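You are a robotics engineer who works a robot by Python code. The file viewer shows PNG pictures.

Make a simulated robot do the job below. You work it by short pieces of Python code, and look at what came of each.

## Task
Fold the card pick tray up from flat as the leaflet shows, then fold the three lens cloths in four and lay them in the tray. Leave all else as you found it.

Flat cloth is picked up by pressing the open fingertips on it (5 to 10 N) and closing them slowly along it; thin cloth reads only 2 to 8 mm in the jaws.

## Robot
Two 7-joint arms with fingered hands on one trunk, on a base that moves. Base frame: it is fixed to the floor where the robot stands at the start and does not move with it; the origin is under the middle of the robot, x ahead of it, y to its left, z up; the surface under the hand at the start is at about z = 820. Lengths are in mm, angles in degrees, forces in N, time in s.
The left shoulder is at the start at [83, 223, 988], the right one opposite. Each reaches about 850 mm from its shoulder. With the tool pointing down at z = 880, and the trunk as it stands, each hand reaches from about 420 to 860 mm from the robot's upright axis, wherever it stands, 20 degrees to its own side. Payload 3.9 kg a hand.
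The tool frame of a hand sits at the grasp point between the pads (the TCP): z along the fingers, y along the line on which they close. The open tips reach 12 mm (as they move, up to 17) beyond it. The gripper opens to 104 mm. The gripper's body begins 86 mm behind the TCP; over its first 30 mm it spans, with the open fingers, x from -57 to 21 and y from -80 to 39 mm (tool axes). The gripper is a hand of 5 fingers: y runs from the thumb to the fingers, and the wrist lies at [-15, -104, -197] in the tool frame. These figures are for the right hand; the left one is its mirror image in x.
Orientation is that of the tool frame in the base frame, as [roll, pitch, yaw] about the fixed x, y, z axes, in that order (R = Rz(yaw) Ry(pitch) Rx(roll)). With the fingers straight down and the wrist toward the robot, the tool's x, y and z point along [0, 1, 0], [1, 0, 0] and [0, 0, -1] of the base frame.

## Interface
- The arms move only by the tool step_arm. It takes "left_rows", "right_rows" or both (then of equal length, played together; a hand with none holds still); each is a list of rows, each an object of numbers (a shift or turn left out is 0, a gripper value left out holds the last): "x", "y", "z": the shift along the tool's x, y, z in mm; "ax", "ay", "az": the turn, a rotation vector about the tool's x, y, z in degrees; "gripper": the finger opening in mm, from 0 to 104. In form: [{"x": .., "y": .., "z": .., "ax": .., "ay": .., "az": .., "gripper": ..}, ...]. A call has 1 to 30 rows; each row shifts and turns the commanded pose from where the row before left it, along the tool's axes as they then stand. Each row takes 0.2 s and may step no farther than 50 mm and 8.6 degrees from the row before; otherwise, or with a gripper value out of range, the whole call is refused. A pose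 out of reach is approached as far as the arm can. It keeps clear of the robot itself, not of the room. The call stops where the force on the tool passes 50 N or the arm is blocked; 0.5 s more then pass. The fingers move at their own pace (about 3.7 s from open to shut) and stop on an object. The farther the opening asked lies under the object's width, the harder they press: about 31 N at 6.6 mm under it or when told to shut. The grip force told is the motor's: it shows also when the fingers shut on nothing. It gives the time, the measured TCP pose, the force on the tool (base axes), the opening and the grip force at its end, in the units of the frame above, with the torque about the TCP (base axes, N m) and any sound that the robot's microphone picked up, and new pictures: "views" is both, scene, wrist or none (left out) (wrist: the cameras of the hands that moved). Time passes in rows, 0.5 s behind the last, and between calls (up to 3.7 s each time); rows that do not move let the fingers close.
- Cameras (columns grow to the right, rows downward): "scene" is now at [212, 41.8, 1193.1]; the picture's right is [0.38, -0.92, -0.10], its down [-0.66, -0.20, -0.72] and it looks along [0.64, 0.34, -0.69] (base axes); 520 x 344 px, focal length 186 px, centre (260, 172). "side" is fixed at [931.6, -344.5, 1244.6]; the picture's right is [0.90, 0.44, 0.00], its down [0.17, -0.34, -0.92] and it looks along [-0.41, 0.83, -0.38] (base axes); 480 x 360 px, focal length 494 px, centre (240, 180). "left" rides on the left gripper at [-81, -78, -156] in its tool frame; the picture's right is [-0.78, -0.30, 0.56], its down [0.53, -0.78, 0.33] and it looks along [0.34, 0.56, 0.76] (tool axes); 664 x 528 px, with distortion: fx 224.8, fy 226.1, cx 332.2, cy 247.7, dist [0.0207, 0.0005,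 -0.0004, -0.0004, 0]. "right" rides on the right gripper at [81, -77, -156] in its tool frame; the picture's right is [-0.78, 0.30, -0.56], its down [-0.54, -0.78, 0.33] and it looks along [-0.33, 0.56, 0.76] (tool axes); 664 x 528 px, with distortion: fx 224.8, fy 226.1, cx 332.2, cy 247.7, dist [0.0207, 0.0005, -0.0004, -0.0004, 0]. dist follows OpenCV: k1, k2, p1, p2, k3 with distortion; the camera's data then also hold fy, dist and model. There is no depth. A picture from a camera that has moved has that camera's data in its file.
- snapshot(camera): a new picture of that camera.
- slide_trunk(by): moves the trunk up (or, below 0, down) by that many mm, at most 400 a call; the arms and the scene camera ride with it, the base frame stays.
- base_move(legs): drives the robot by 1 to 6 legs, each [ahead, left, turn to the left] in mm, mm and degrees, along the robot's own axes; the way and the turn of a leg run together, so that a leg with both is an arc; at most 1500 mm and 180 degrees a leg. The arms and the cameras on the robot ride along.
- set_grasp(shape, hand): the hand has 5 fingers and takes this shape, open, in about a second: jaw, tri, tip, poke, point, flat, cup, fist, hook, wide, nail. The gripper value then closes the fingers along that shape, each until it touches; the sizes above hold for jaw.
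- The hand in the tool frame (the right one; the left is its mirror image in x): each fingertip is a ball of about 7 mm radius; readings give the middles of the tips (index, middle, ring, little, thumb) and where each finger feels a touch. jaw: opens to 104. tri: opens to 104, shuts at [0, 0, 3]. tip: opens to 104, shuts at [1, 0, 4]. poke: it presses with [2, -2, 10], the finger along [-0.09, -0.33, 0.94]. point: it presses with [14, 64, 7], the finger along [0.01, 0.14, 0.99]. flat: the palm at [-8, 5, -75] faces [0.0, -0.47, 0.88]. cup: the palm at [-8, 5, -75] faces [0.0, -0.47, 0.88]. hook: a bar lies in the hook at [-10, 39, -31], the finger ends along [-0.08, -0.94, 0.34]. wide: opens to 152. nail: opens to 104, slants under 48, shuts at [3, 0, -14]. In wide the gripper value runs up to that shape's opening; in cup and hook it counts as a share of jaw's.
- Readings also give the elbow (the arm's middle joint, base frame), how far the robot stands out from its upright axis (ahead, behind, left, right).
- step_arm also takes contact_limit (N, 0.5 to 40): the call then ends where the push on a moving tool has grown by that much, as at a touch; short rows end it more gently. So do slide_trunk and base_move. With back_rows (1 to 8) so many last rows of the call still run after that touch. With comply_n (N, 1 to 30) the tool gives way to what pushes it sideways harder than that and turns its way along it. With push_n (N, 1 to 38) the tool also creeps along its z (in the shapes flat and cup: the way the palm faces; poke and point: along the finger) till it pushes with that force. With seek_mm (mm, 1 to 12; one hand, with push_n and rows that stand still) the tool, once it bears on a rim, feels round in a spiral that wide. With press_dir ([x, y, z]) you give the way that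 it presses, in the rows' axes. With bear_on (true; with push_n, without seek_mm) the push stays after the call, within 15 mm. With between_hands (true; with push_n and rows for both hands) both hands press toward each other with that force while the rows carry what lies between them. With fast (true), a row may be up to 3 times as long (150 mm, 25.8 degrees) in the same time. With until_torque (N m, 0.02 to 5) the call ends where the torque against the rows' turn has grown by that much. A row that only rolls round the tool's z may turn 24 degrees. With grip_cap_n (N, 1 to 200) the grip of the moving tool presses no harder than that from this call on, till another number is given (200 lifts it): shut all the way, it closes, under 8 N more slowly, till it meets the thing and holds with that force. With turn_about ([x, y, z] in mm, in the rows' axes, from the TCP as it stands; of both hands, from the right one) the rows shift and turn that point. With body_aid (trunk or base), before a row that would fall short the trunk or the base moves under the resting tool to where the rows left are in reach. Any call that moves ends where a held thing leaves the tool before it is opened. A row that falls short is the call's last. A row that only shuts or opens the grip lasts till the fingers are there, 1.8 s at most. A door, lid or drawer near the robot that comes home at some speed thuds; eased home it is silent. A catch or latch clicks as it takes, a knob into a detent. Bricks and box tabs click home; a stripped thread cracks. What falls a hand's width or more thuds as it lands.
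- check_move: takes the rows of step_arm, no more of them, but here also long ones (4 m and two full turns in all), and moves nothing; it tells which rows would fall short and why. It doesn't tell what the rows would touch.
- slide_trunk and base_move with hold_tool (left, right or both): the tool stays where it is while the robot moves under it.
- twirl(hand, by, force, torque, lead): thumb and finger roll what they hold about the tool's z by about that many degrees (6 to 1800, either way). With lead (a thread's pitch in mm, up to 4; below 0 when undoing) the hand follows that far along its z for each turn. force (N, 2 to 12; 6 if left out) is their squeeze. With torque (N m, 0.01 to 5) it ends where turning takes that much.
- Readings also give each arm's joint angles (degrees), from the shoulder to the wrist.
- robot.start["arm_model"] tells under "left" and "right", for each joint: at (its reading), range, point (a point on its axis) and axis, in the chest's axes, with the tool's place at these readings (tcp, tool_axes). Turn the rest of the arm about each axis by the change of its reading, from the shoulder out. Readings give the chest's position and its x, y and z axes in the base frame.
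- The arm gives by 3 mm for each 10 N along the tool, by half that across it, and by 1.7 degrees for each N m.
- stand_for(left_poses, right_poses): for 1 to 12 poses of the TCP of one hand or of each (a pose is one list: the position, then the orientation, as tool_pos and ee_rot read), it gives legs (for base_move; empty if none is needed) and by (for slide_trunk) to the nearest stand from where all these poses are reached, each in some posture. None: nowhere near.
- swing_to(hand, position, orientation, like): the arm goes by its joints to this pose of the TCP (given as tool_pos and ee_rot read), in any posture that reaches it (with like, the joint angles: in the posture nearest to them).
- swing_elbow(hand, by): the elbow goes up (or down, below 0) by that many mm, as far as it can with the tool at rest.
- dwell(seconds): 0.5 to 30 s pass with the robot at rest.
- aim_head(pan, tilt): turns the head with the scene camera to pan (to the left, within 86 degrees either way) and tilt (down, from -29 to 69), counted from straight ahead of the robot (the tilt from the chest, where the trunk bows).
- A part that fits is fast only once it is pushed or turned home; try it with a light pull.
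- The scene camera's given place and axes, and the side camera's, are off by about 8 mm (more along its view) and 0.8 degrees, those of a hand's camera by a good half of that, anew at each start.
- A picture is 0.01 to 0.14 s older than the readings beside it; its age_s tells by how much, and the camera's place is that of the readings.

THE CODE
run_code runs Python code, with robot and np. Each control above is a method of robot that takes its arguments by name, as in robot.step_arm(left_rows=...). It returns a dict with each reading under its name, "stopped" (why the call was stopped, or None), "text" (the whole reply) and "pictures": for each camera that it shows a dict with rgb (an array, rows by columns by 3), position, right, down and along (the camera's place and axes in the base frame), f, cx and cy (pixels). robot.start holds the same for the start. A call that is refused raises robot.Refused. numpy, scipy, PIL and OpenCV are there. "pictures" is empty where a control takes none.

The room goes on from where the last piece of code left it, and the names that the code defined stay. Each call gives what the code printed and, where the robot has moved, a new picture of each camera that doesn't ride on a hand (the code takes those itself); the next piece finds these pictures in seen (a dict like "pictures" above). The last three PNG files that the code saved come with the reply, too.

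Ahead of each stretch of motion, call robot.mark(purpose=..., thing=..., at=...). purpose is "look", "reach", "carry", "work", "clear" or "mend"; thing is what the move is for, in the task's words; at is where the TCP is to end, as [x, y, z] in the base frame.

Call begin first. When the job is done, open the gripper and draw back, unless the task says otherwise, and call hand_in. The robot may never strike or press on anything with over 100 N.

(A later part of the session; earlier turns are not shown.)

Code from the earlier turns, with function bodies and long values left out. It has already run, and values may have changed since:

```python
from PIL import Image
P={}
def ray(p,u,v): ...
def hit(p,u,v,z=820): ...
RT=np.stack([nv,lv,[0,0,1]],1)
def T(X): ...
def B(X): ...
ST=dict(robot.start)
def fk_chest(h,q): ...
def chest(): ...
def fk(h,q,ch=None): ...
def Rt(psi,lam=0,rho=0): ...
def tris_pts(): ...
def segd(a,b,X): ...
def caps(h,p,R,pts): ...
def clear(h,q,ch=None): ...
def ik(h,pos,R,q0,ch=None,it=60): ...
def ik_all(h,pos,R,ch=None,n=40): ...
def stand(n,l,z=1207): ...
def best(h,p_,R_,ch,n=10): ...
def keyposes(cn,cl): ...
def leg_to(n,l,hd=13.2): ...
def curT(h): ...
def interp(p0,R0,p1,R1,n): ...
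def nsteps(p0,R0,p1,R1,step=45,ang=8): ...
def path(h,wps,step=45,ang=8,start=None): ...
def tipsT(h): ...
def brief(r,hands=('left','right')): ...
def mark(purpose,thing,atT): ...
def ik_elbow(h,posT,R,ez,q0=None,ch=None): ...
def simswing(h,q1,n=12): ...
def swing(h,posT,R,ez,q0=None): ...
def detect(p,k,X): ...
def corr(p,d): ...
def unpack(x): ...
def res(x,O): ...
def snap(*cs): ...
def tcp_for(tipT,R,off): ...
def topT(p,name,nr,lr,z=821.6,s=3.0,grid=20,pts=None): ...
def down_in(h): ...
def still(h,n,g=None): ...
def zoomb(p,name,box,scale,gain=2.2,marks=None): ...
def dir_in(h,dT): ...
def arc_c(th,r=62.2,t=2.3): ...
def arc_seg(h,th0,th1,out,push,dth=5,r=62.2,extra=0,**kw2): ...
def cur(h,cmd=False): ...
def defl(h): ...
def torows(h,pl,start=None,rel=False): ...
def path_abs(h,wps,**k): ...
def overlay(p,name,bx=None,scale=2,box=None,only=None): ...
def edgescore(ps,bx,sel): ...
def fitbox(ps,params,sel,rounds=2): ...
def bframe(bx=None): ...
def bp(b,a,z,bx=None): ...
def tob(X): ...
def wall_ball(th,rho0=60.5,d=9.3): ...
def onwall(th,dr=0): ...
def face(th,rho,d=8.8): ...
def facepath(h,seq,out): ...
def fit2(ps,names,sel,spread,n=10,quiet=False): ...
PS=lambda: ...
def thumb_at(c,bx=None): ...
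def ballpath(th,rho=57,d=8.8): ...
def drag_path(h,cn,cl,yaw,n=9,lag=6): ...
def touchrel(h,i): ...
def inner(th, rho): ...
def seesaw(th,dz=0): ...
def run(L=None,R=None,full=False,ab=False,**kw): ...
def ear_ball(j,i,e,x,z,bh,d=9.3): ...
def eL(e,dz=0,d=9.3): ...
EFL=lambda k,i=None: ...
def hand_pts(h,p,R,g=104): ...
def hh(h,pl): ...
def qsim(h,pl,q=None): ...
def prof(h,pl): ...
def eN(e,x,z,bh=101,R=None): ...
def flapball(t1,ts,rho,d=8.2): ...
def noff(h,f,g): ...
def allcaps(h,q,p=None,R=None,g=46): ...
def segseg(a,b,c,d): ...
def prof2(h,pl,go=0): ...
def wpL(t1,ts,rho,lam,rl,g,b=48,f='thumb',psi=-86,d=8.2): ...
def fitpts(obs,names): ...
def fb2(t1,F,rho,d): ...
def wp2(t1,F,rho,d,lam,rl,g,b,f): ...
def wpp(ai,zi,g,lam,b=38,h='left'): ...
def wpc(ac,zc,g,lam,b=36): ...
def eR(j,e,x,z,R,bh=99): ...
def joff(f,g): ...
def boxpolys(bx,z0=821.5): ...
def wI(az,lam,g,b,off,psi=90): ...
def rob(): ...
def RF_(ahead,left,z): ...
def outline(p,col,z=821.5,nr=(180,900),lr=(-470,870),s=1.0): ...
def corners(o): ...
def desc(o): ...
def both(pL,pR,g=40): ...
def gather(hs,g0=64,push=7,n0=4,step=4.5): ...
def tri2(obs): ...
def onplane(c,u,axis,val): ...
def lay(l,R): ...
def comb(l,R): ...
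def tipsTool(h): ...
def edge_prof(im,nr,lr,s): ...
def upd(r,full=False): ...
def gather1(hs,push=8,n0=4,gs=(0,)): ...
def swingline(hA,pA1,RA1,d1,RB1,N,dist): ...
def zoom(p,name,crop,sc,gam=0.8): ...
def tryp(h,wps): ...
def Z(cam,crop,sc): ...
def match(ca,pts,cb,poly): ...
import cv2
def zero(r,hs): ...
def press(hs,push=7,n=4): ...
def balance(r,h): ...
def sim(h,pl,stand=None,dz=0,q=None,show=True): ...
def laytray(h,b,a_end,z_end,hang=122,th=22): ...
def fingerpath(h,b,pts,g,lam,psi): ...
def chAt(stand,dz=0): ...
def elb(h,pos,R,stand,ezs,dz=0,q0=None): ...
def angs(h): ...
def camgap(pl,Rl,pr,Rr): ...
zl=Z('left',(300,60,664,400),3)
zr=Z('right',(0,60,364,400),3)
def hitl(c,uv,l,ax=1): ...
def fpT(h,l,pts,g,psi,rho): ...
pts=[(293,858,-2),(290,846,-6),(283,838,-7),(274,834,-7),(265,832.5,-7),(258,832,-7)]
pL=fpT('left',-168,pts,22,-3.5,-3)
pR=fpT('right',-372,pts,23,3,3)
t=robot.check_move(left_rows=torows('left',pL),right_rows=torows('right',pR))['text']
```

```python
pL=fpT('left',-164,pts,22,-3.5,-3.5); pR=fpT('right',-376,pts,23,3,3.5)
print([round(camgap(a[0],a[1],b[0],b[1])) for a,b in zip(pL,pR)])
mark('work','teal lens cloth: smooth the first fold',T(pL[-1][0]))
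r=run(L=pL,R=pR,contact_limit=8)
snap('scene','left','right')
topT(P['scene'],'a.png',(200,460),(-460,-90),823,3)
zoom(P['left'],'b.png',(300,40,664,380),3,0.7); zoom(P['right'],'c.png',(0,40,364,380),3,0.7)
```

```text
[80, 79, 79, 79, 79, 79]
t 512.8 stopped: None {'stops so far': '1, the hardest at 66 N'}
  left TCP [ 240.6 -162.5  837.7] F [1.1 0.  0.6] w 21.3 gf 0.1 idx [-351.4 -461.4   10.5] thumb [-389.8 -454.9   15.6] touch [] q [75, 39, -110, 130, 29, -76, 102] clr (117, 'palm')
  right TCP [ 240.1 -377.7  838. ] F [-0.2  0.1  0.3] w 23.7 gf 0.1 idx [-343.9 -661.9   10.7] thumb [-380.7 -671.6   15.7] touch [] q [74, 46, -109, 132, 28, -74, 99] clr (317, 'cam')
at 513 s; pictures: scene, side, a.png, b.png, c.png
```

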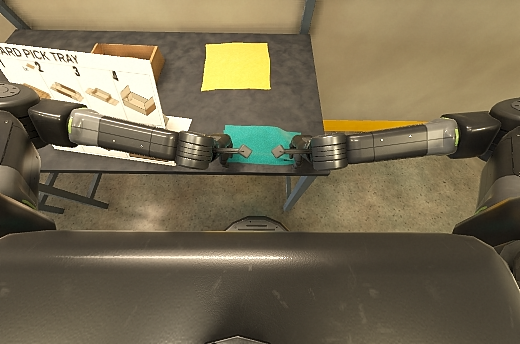

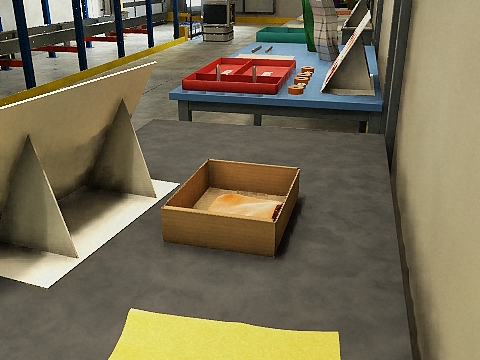

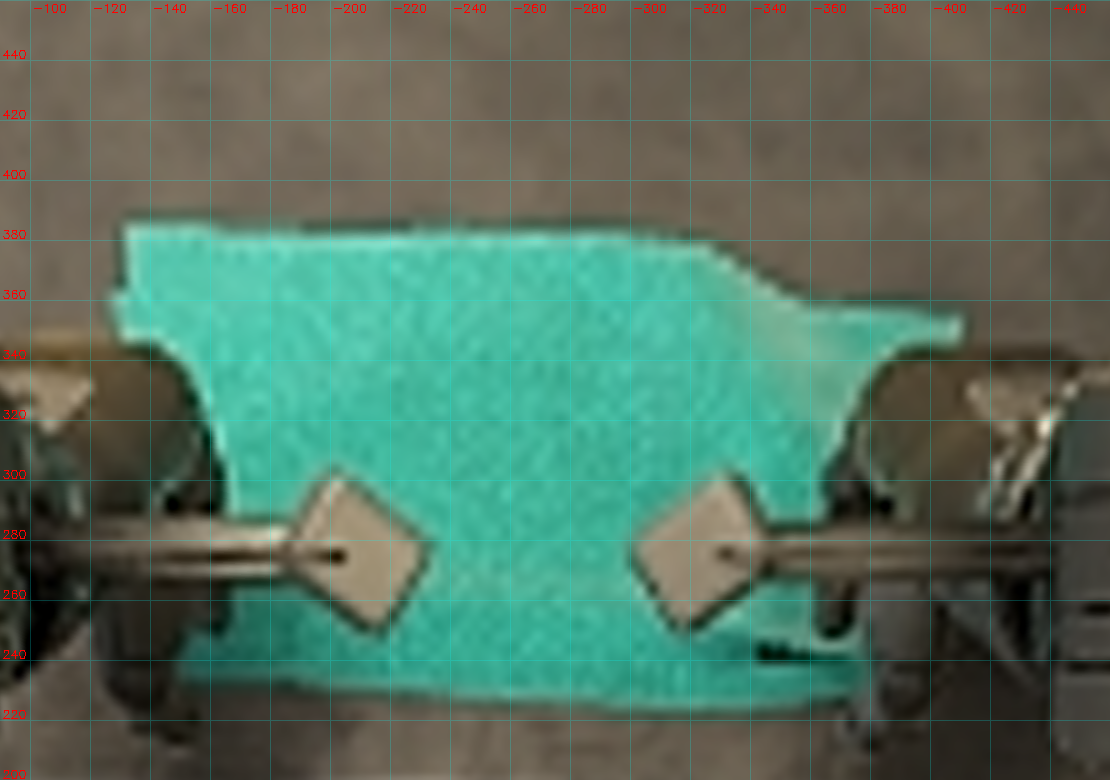

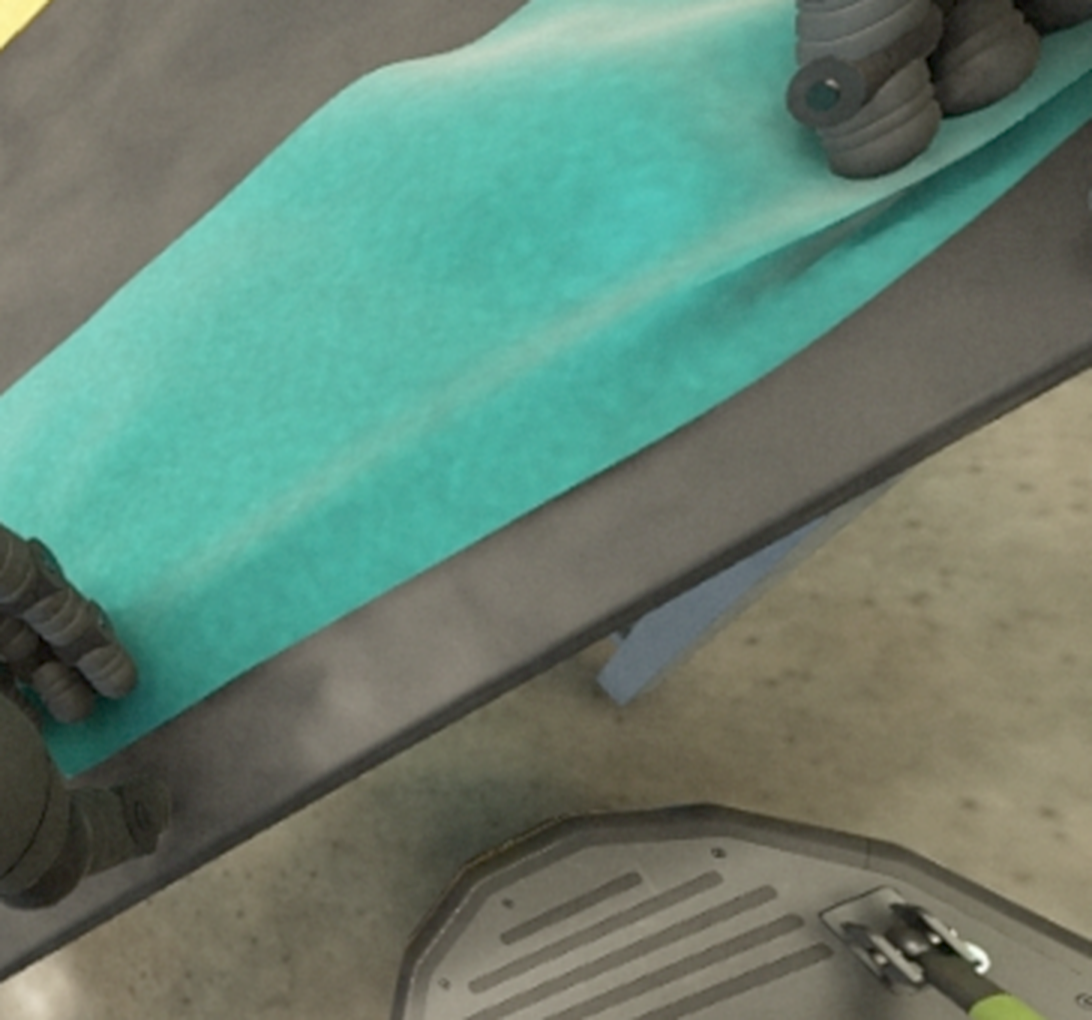

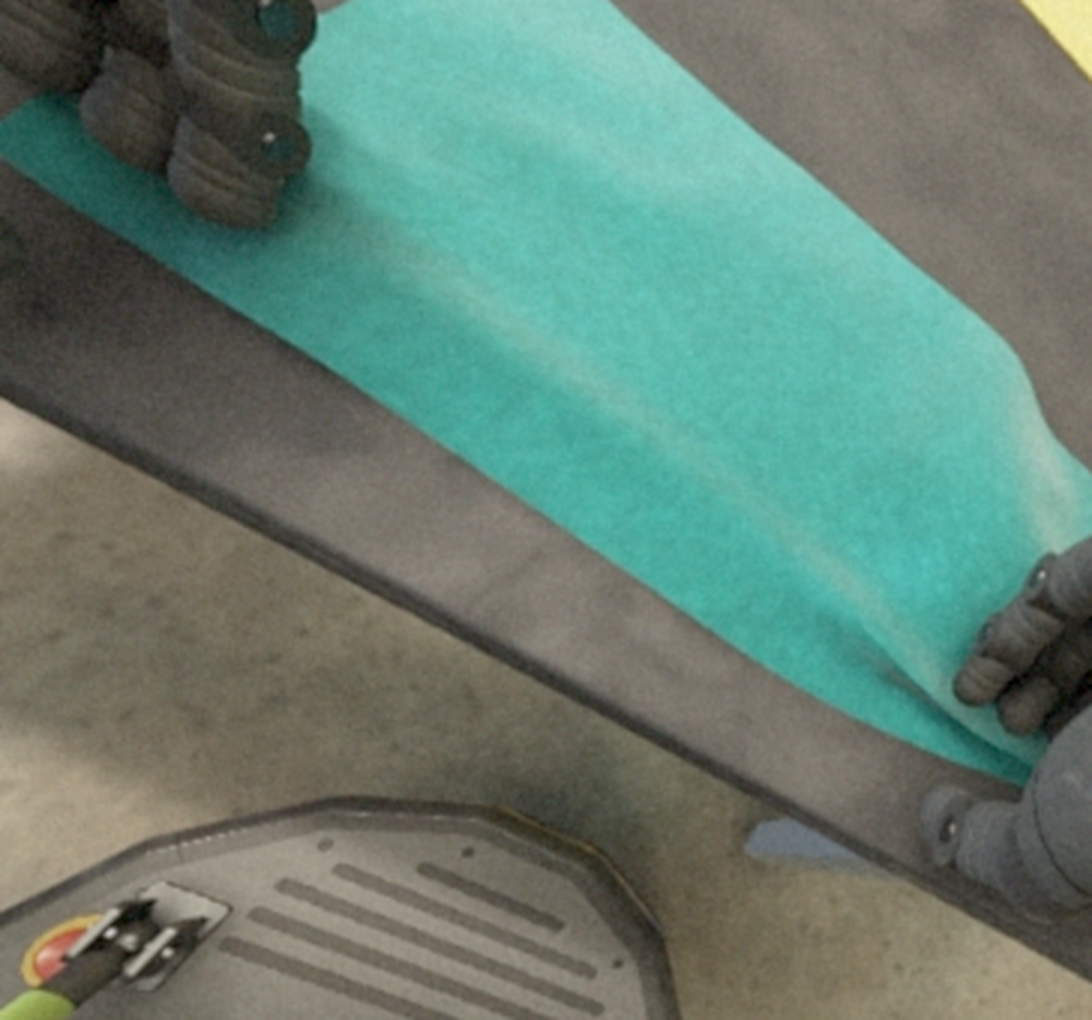

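```python
def enh(im,sig=25,k=3.0):
    g=im.astype(np.float32); b=cv2.GaussianBlur(g,(0,0),sig); s=cv2.GaussianBlur(g,(0,0),1.2); return np.clip(b+k*(s-b),0,255).astype(np.uint8)
Image.fromarray(np.hstack([P['left']['rgb'],P['right']['rgb']])).save('a.png')
topT(P['left'],'b.png',(200,420),(-440,-100),824,3.2); topT(P['right'],'c.png',(200,420),(-440,-100),824,3.2)
```

```text
at 513 s; pictures: a.png, b.png, c.png
```

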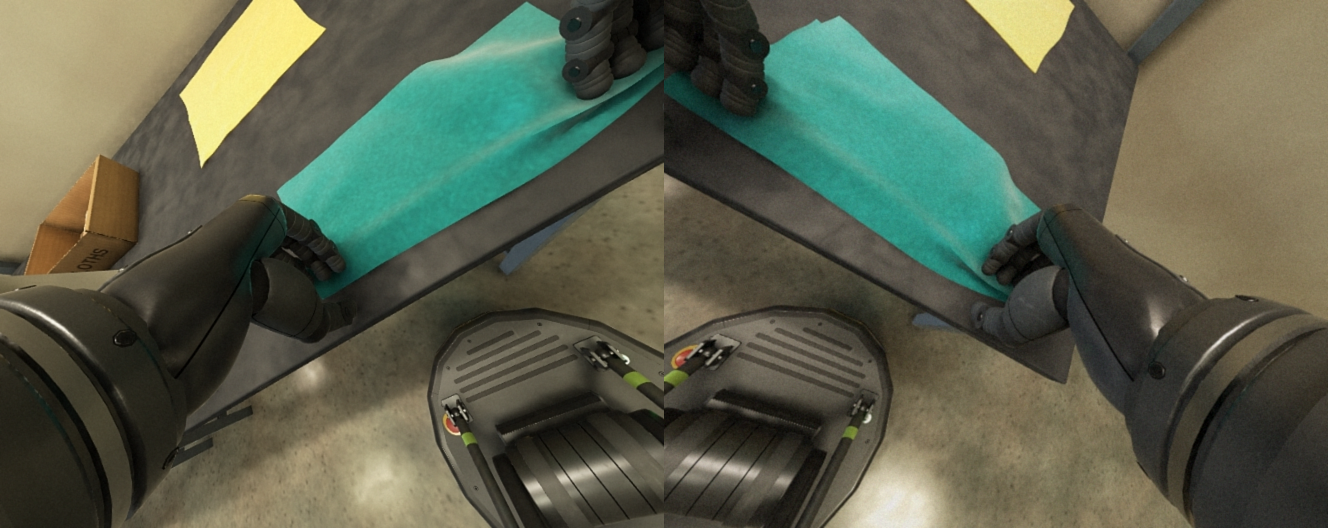

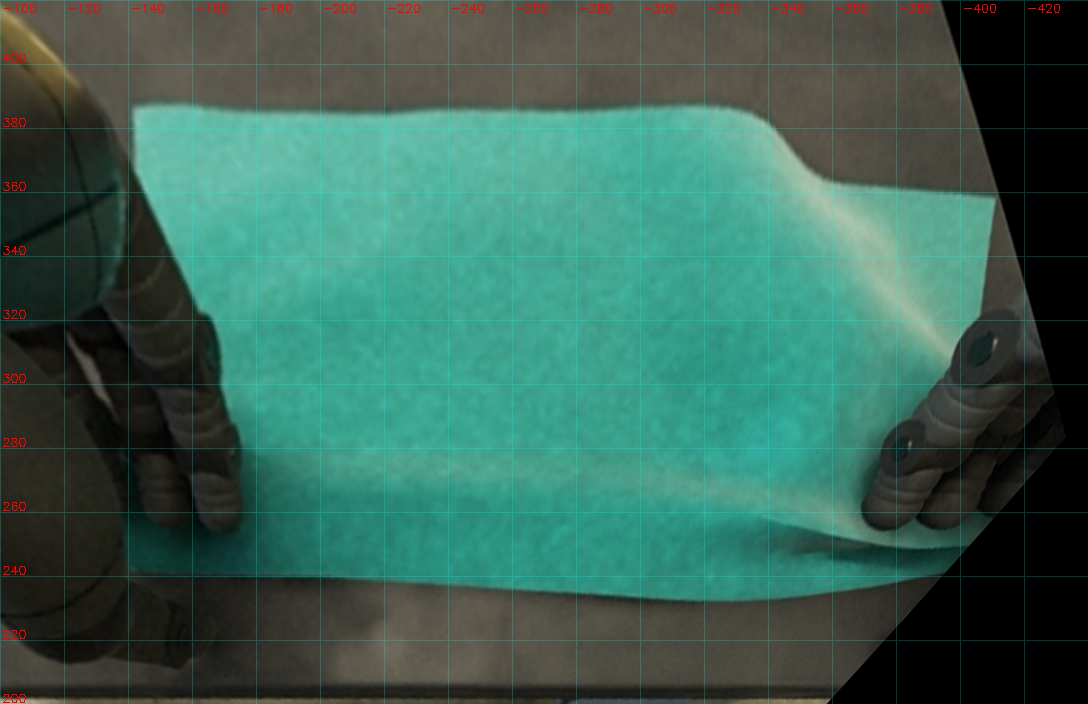

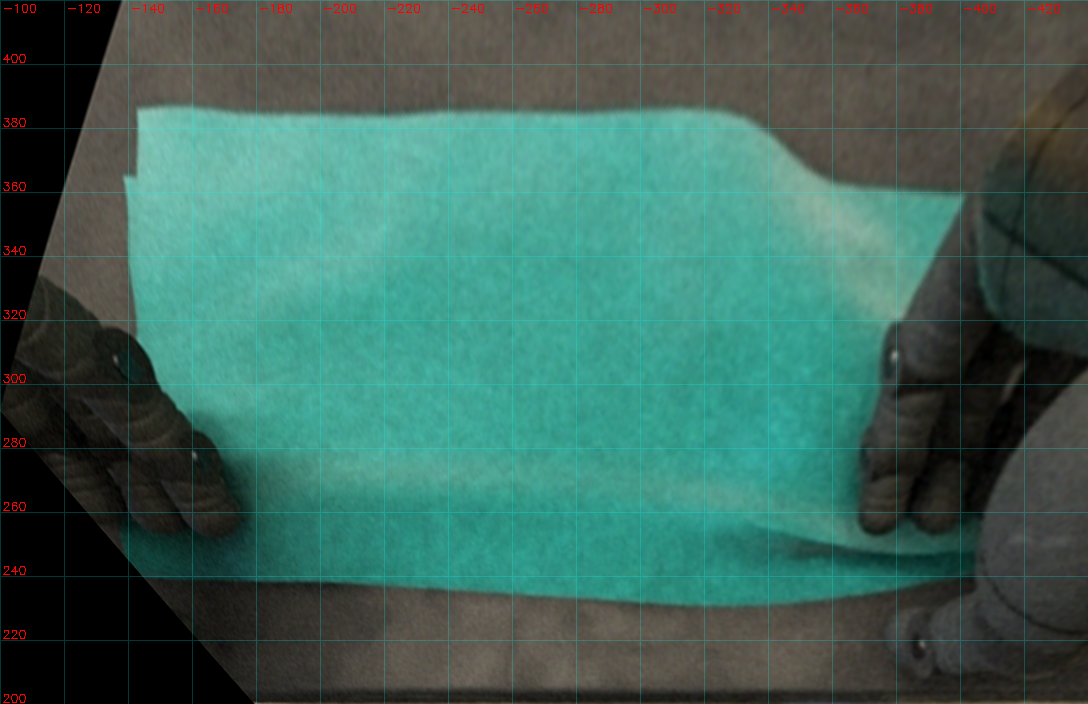

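```python
pts=[(266,832,-7),(274,832,-7),(280,832.5,-7),(283,840,-7),(286,860,-7),(292,885,-6)]
pL=fpT('left',-164,pts,22,-3.5,-3.5); pR=fpT('right',-376,pts,23,3,3.5)
prof('left',pL); prof('right',pR)
t=robot.check_move(left_rows=torows('left',pL),right_rows=torows('right',pR))['text']; print(t[:60])
mark('work','teal lens cloth: even up the first fold',T(pL[-1][0]))
r=run(L=pL,R=pR)
snap('scene','left','right')
Image.fromarray(np.hstack([P['left']['rgb'],P['right']['rgb']])).save('a.png')
topT(P['left'],'b.png',(200,420),(-440,-100),824,3.2); topT(P['right'],'c.png',(200,420),(-440,-100),824,3.2)
```

```text
116p 115p 115p 114p 114p 113p [83, 40, -105, 129, 40, -76, 96]
313c 310c 308c 308c 310c 312c [82, 46, -105, 131, 40, -74, 94]
every row is in reach
left fingertips at the last pose, as n
t 514.5 stopped: None {'stops so far': '1, the hardest at 66 N'}
  left TCP [ 274.8 -162.7  890.3] F [ 0.7 -0.2  0.7] w 21.3 gf 0.0 idx [-317.2 -460.1   63.2] thumb [-355.7 -453.3   68.1] touch [] q [84, 40, -105, 129, 41, -76, 96] clr (113, 'palm')
  right TCP [ 274.3 -377.2  890.6] F [-0.4  0.2  0.3] w 23.7 gf 0.1 idx [-309.6 -660.    63.6] thumb [-346.6 -669.6   67.9] touch [] q [82, 47, -105, 131, 39, -74, 94] clr (312, 'cam')
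at 515 s; pictures: scene, side, a.png, b.png, c.png
```

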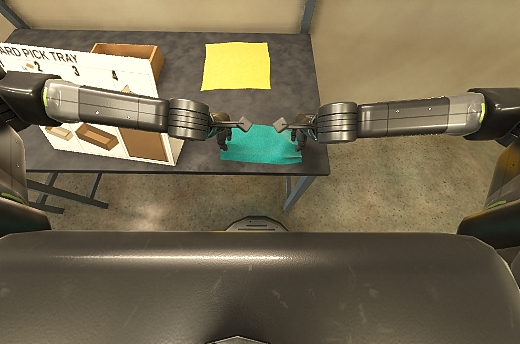

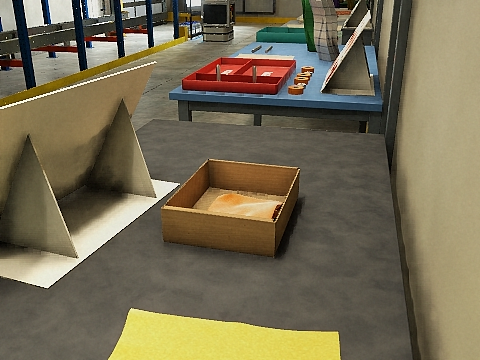

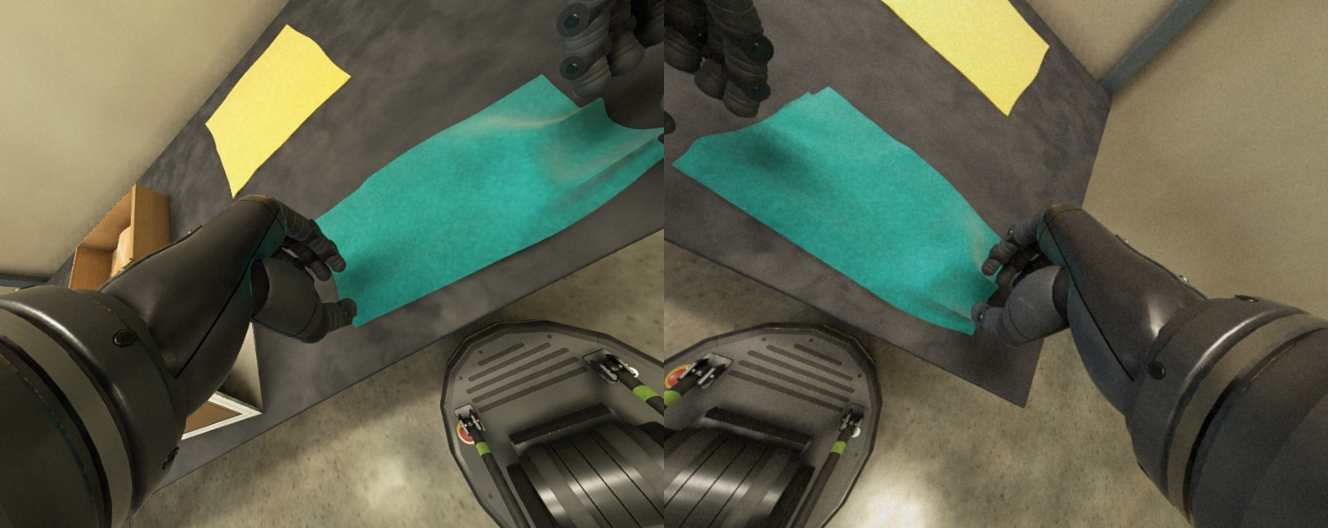

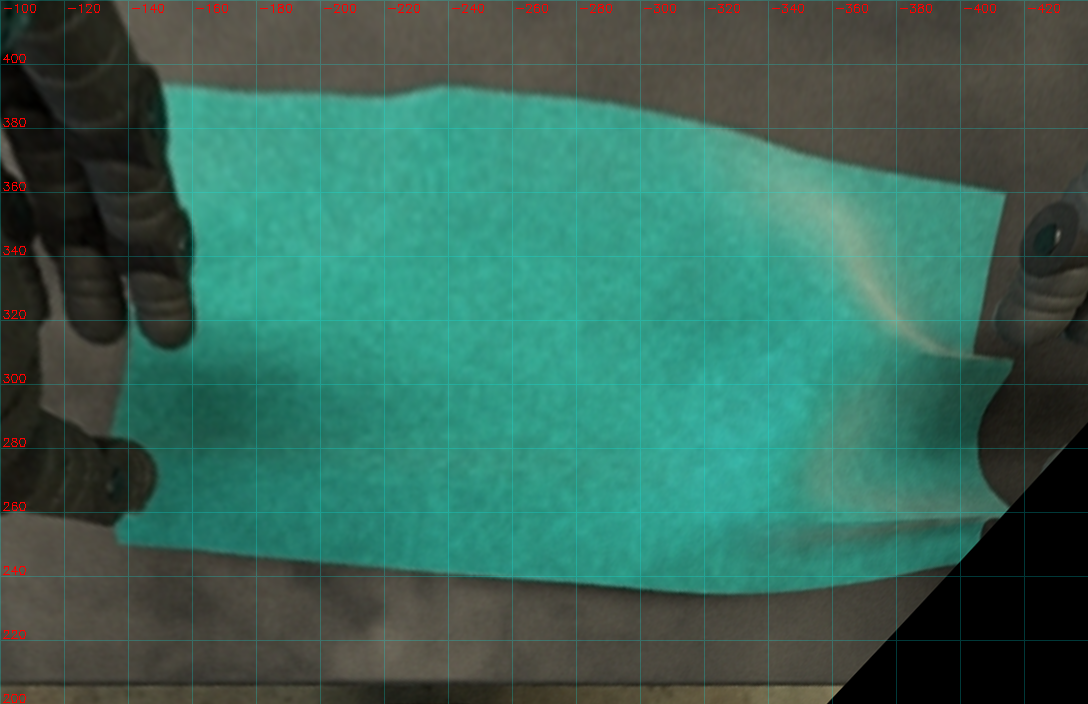

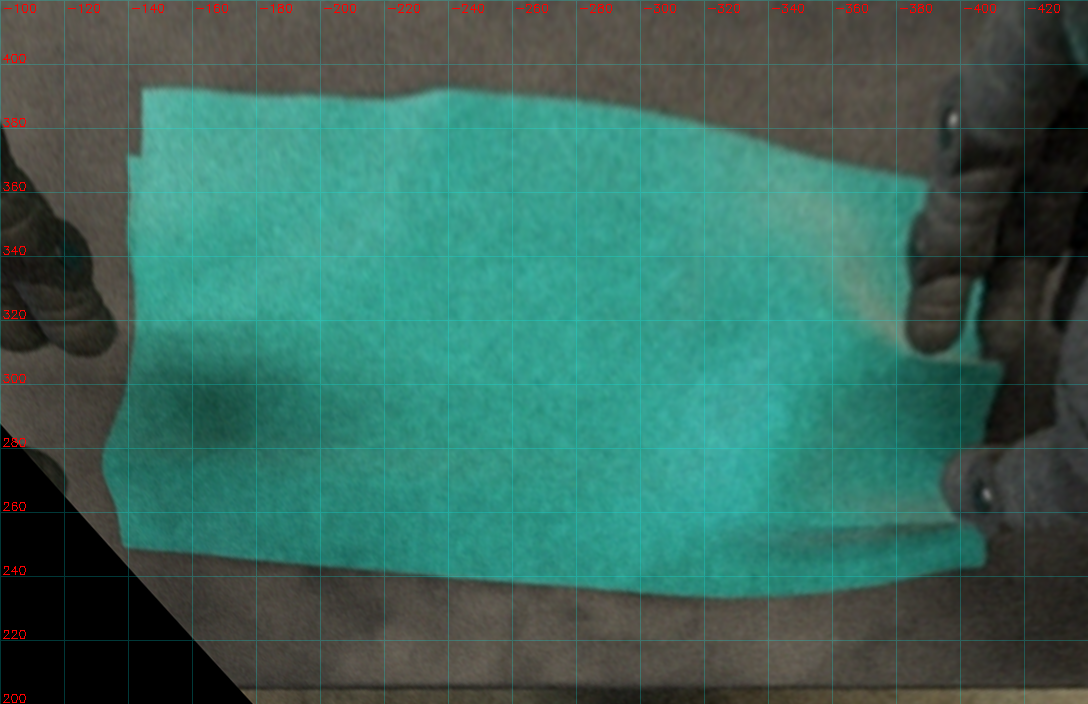

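```python
print(robot.start['arm_model']['left'].keys() if isinstance(robot.start['arm_model']['left'],dict) else type(robot.start['arm_model']['left']))
pR=path('right',[([320,-430,930],Rt(25,6,3),30),([385,-490,965],Rt(60,28,0),30)])
pL=path('left',[([300,-175,910],Rt(-25,-4,-3),40,3),([313,-225,915],Rt(-60,-2,0),50),([313,-272,890],Rt(-90,-0.5,0),50),([313,-272,868],Rt(-90,-0.5,0),50)])
print(len(pL),len(pR)); prof('left',pL); prof('right',pR); both(pL,pR,50)
n=max(len(pL),len(pR)); rl=torows('left',pL); rr=torows('right',pR); rl+=[{'x':0}]*(n-len(rl)); rr+=[{'x':0}]*(n-len(rr))
print(robot.check_move(left_rows=rl,right_rows=rr)['text'][:500])
pl2=pL+path('left',[([313,-272,838],None,50),([313,-272,1000],None,0),([330,-272,1250],None,0)],start=(pL[-1][0],pL[-1][1])); prof('left',pl2)
print(robot.check_move(left_rows=torows('left',pl2))['text'][:500])
```

```text
dict_keys(['at', 'range', 'point', 'axis', 'slides', 'tcp', 'tool_axes'])
13 10
116p 113w 109w 113w 111f 105f 100f 95f 87f 80f 73f 66f 60f [86, 26, -109, 96, 101, -36, -30]
333c 355c 377c 400c 414p 425p 435p 446p 458p 470p [75, 72, -91, 100, 148, -30, -76]
hands (37, 'cam-cam')
every row is in reach
left fingertips at the last pose, as now bent (base frame): [[365.0, -214.0, 864.0], [381.0, -210.0, 864.0], [398.0, -207.0, 867.0], [412.0, -206.0, 880.0], [362.0, -174.0, 866.0]]
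right fingertips at the last pose, as now bent (base frame): [[486.0, -369.0, 971.0], [502.0, -374.0, 971.0], [518.0, -380.0, 975.0], [531.0, -389.0, 986.0], [481.0, -404.0, 953.0]]
116p 113w 109w 113w 111f 105f 100f 95f 87f 80f 73f 66f 60f 54f 63f 77f 98f 122f 149f 176f 203f 229f 252u 267u [119, 23, -86, 80, 131, -75, -28]
every row is in reach
left fingertips at the last pose, as now bent (base frame): [[380.0, -209.0, 1246.0], [396.0, -206.0, 1247.0], [413.0, -203.0, 1250.0], [427.0, -202.0, 1263.0], [377.0, -170.0, 1248.0]]
at 515 s; pictures: scene, side
```

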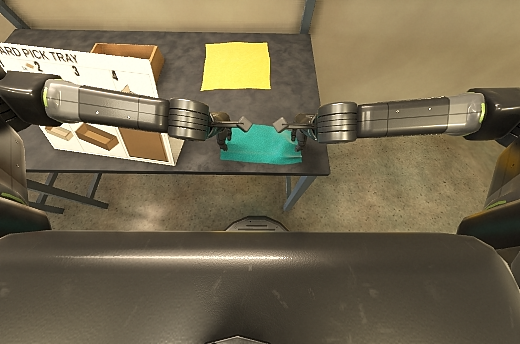

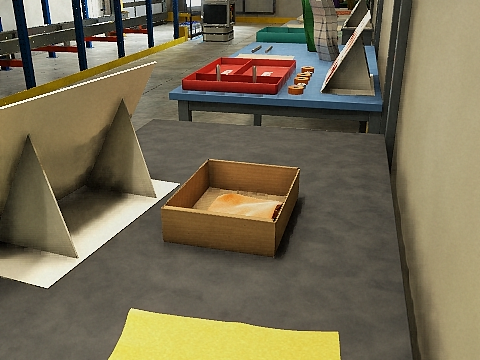

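```python
pR=path('right',[([320,-430,920],Rt(25,10,3),30),([385,-485,925],Rt(60,36,0),30)])
n=max(len(pL),len(pR)); rl=torows('left',pL); rr=torows('right',pR); rl+=[{'x':0}]*(n-len(rl)); rr+=[{'x':0}]*(n-len(rr))
t=robot.check_move(left_rows=rl,right_rows=rr)['text']; print(t[:100]); both(pL,pR,50)
assert t.startswith('every')
mark('reach','teal lens cloth: second fold',[313,-272,868])
r=run(L=pL,R=pR)
snap('scene','left','right')
Image.fromarray(np.hstack([P['left']['rgb'],P['right']['rgb']])).save('a.png')
topT(P['left'],'b.png',(200,420),(-440,-100),824,3.2); topT(P['scene'],'c.png',(200,420),(-440,-100),824,3.2)
```

```text
every row is in reach
left fingertips at the last pose, as now bent (base frame): [[365.0, -214.0, 8
hands (38, 'cam-cam')
t 518.3 stopped: None {'stops so far': '1, the hardest at 66 N'}
  left TCP [ 312.5 -272.1  868.9] F [ 0.6 -0.2  0.2] w 49.4 gf 0.0 idx [-298.  -593.6   43.5] thumb [-292.7 -529.    45.3] touch [] q [86, 26, -108, 97, 100, -36, -29] clr (61, 'fore')
  right TCP [ 384.6 -484.8  925.2] F [-0.1 -0.4  0.1] w 29.1 gf 0.0 idx [-208.3 -749.7  113.6] thumb [-219.5 -786.5   87.9] touch [] q [96, 66, -130, 96, 26, 32, 48] clr (479, 'palm')
at 518 s; pictures: scene, side, a.png, b.png, c.png
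```

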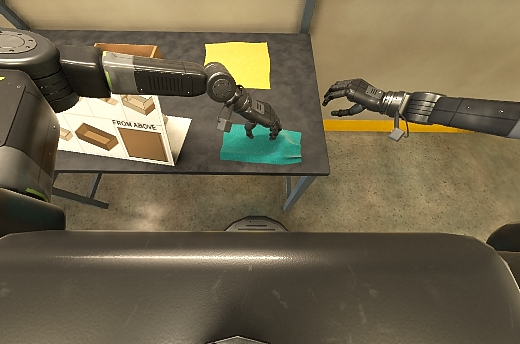

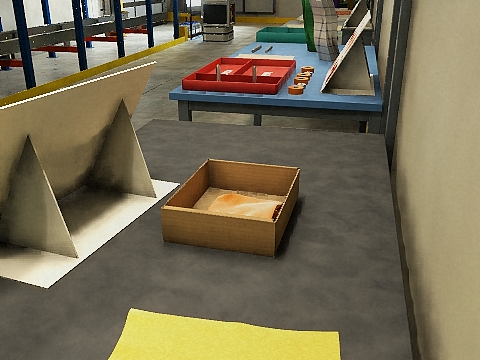

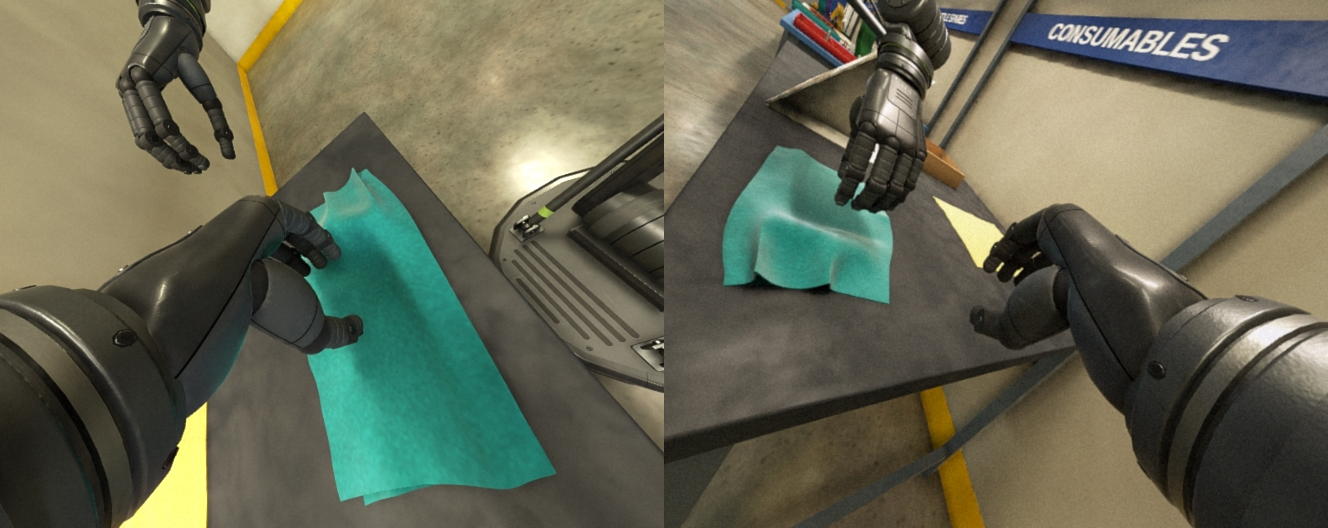

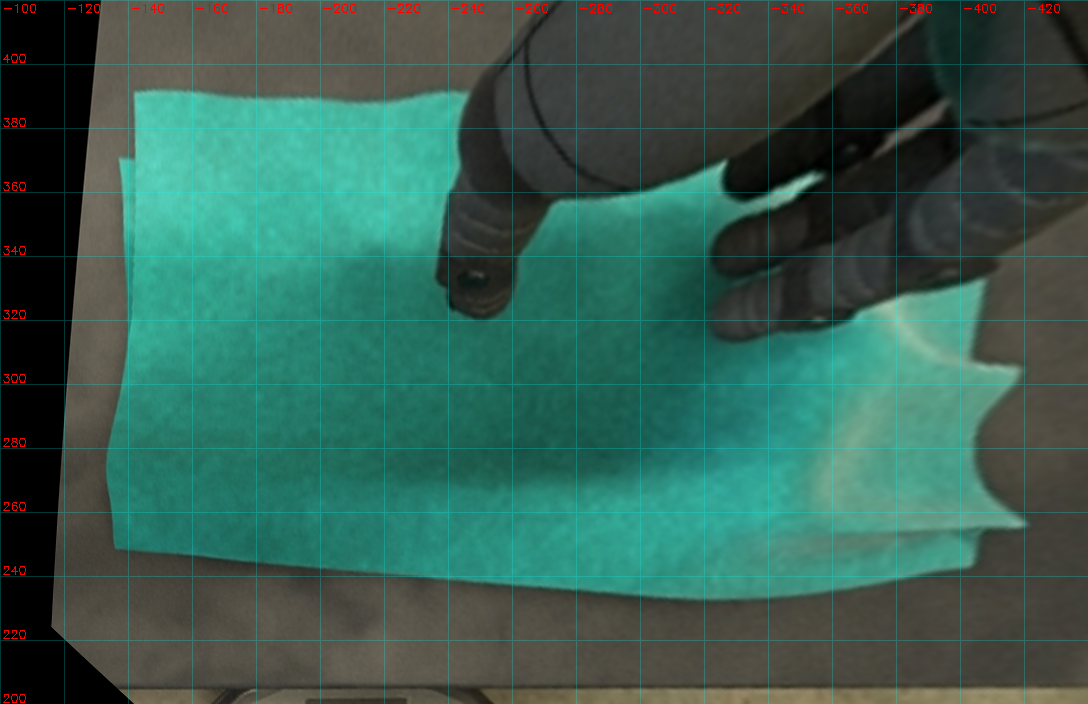

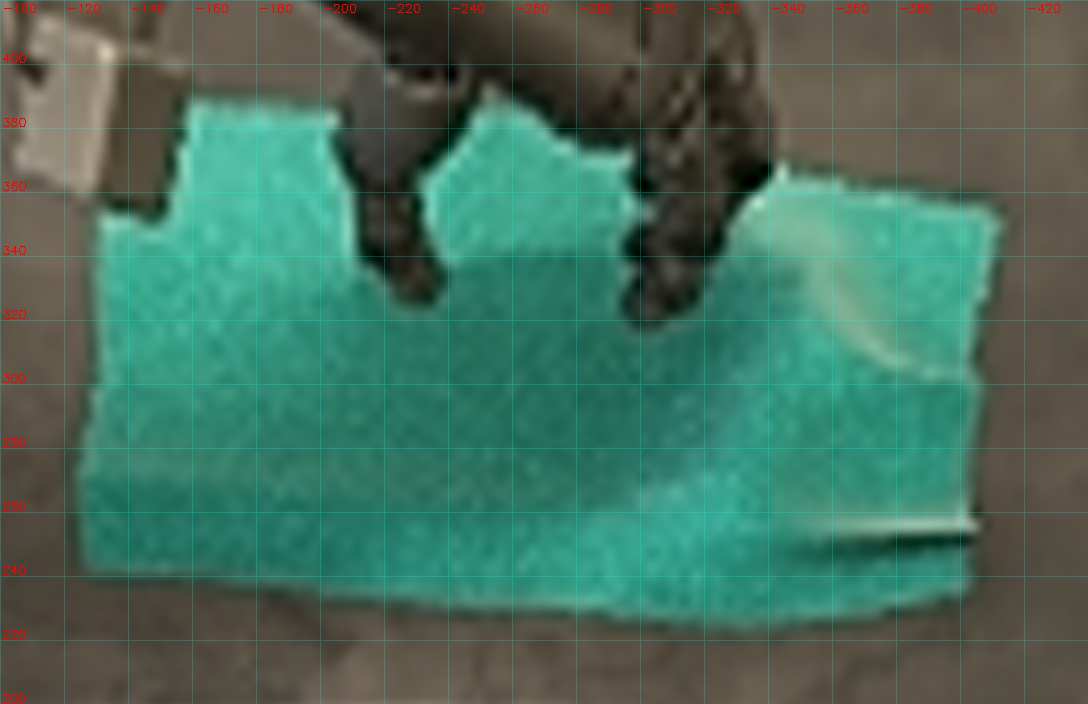

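```python
zoom(P['right'],'a.png',(40,130,260,320),5,0.7); zoom(P['left'],'b.png',(310,420,580,520),4,0.7); zoom(P['left'],'c.png',(280,150,440,280),6,0.7)
```

```text
at 518 s; pictures: a.png, b.png, c.png
```

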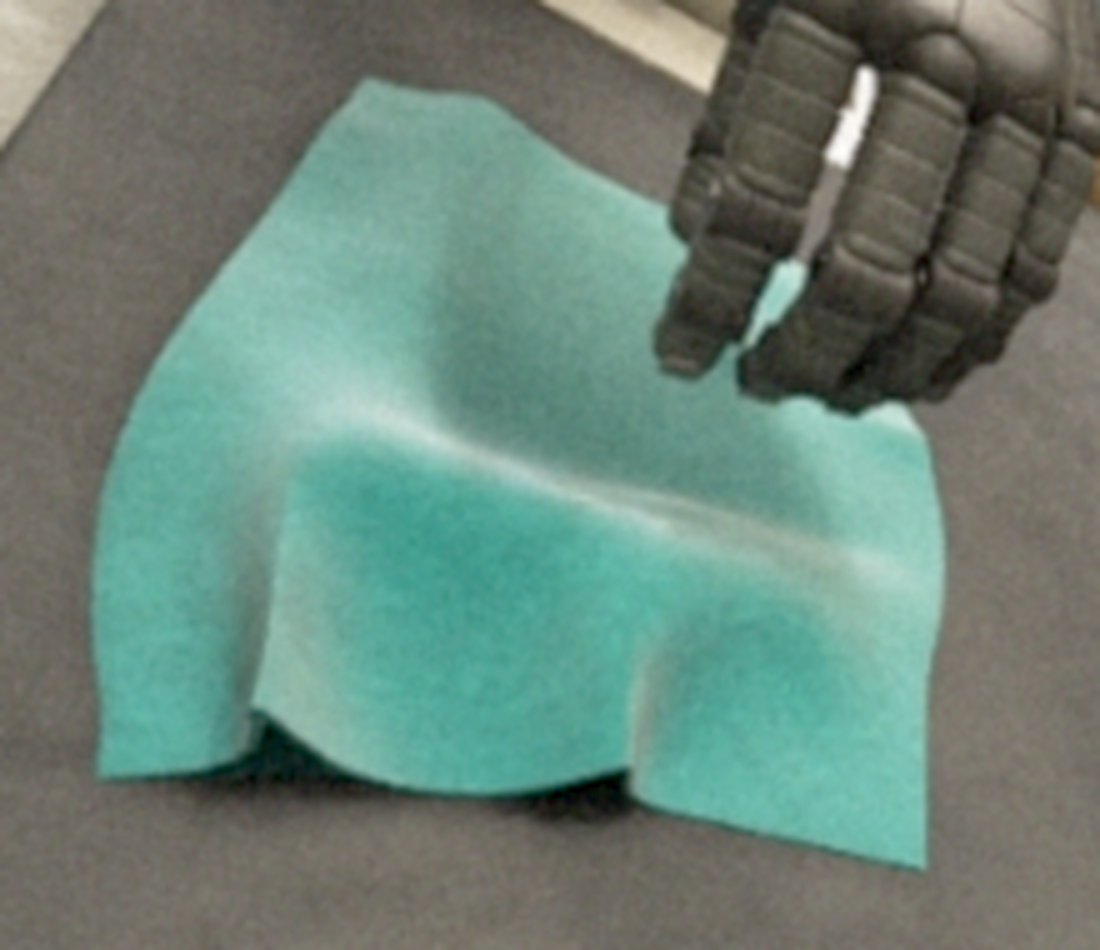

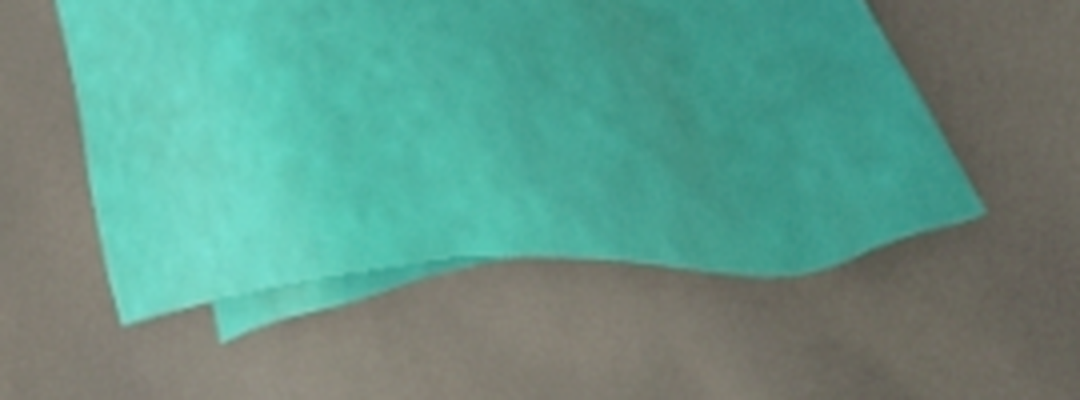

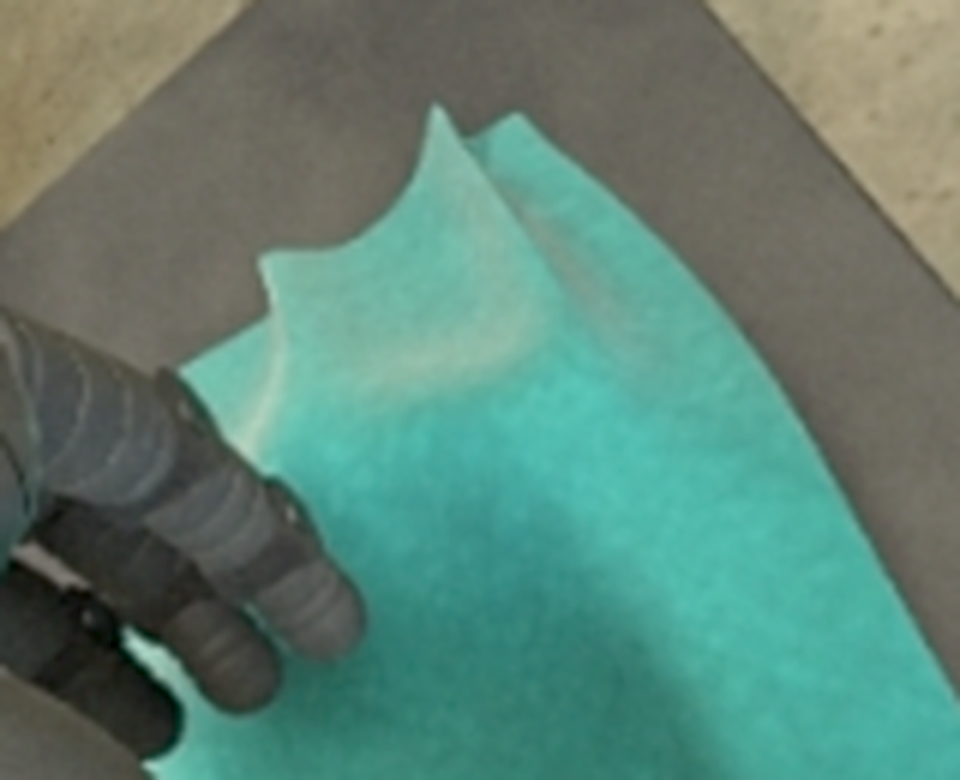

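```python
pL=path('left',[([302,-271,852],Rt(-91,-0.5,0),46),([300,-271,841],Rt(-91,-0.5,0),46,2)])+[(B([300,-271,841]),Rt(-91,-0.5,0),46)]*2
prof('left',pL)
mark('reach','teal lens cloth: second fold',[300,-271,833])
r=run(L=pL); zero(r,['left'])
r=press(['left'],8,4)
snap('left','right')
Image.fromarray(np.hstack([P['left']['rgb'],P['right']['rgb']])).save('a.png')
```

```text
61f 60f 59f 59f 59f [83, 26, -110, 97, 98, -34, -30]
t 519.4 stopped: None {'stops so far': '1, the hardest at 66 N'}
  left TCP [ 299.8 -271.   840.5] F [0.8 0.  0.1] w 46.0 gf 0.0 idx [-310.9 -590.9   15.3] thumb [-307.2 -530.    16.5] touch [] q [84, 26, -111, 97, 98, -33, -30] clr (60, 'fore')
t 520.5 stopped: None {'stops so far': '1, the hardest at 66 N'}
  left TCP [ 300.5 -271.9  833. ] F [0.2 0.6 8.1] w 45.8 gf 0.0 idx [-311.  -590.7    7.6] thumb [-306.6 -530.9    8.8] touch [] q [82, 25, -111, 96, 98, -32, -31] clr (57, 'fore')
left F tool [-0.6 -0.6 -8. ] centre of load x,y 6.0 12.1
[[ 293.4 -300.5  829.1]
 [ 311.2 -301.   828.8]
 [ 300.3 -241.   830.3]]
at 521 s; pictures: scene, side, a.png
```

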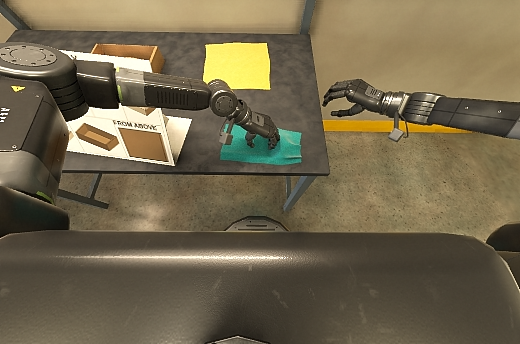

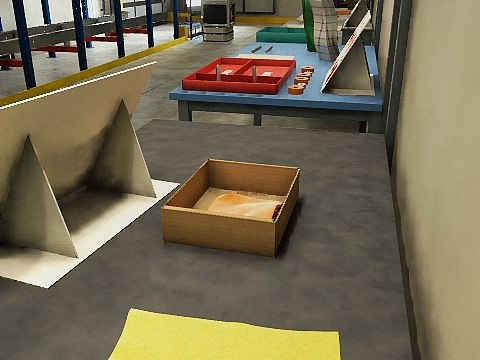

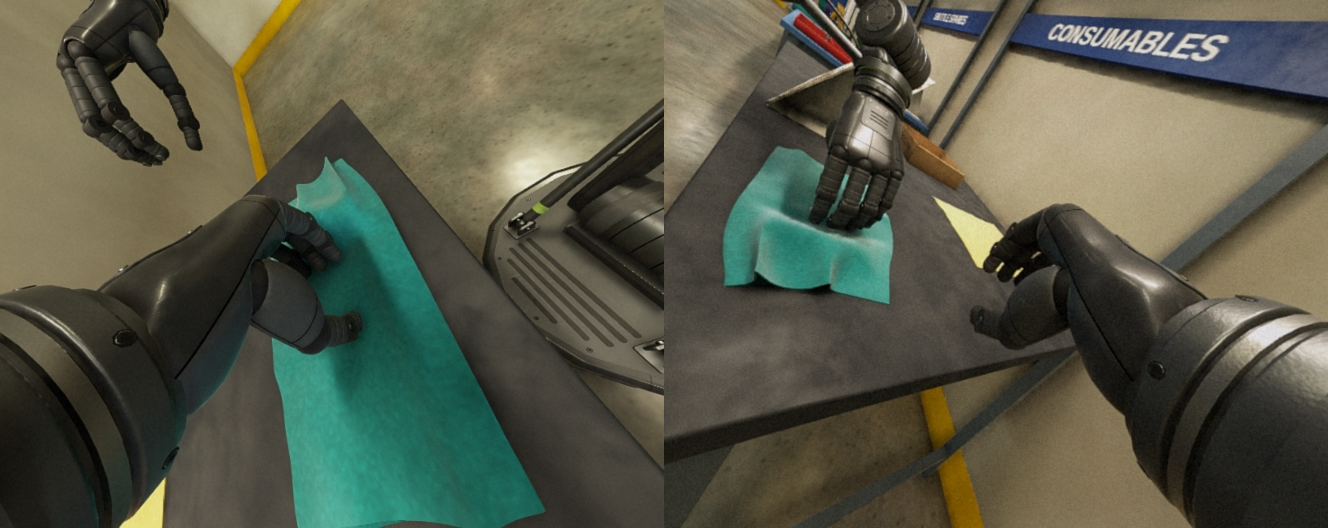

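```python
mark('work','teal lens cloth: second fold',[300,-271,833])
r=robot.step_arm(left_rows=[{'ax':-0.45},{'x':0},{'gripper':0},{'x':0},{'x':0}],push_n=8); upd(r)
print(r['time'],r['stopped'],curT('left'),r['left_width'],r['left_finger_force'],r['left_wrist_force'],r['left_fingertips'])
snap('left','right','scene')
Image.fromarray(np.hstack([P['left']['rgb'],P['right']['rgb']])).save('a.png')
topT(P['left'],'b.png',(200,420),(-440,-100),824,3.2); zoom(P['right'],'c.png',(40,130,260,320),5,0.7)
```

```text
524.1 None [ 300.8 -272.   833.2] 0.0 31.1 [1.3, 0.1, 8.0] [[-6.2, 3.0, 4.5], [11.1, 3.9, 4.2], [27.9, -0.4, 0.2], [43.2, 0.6, -12.2], [-0.6, -10.7, 2.3]]
at 524 s; pictures: scene, side, a.png, b.png, c.png
```

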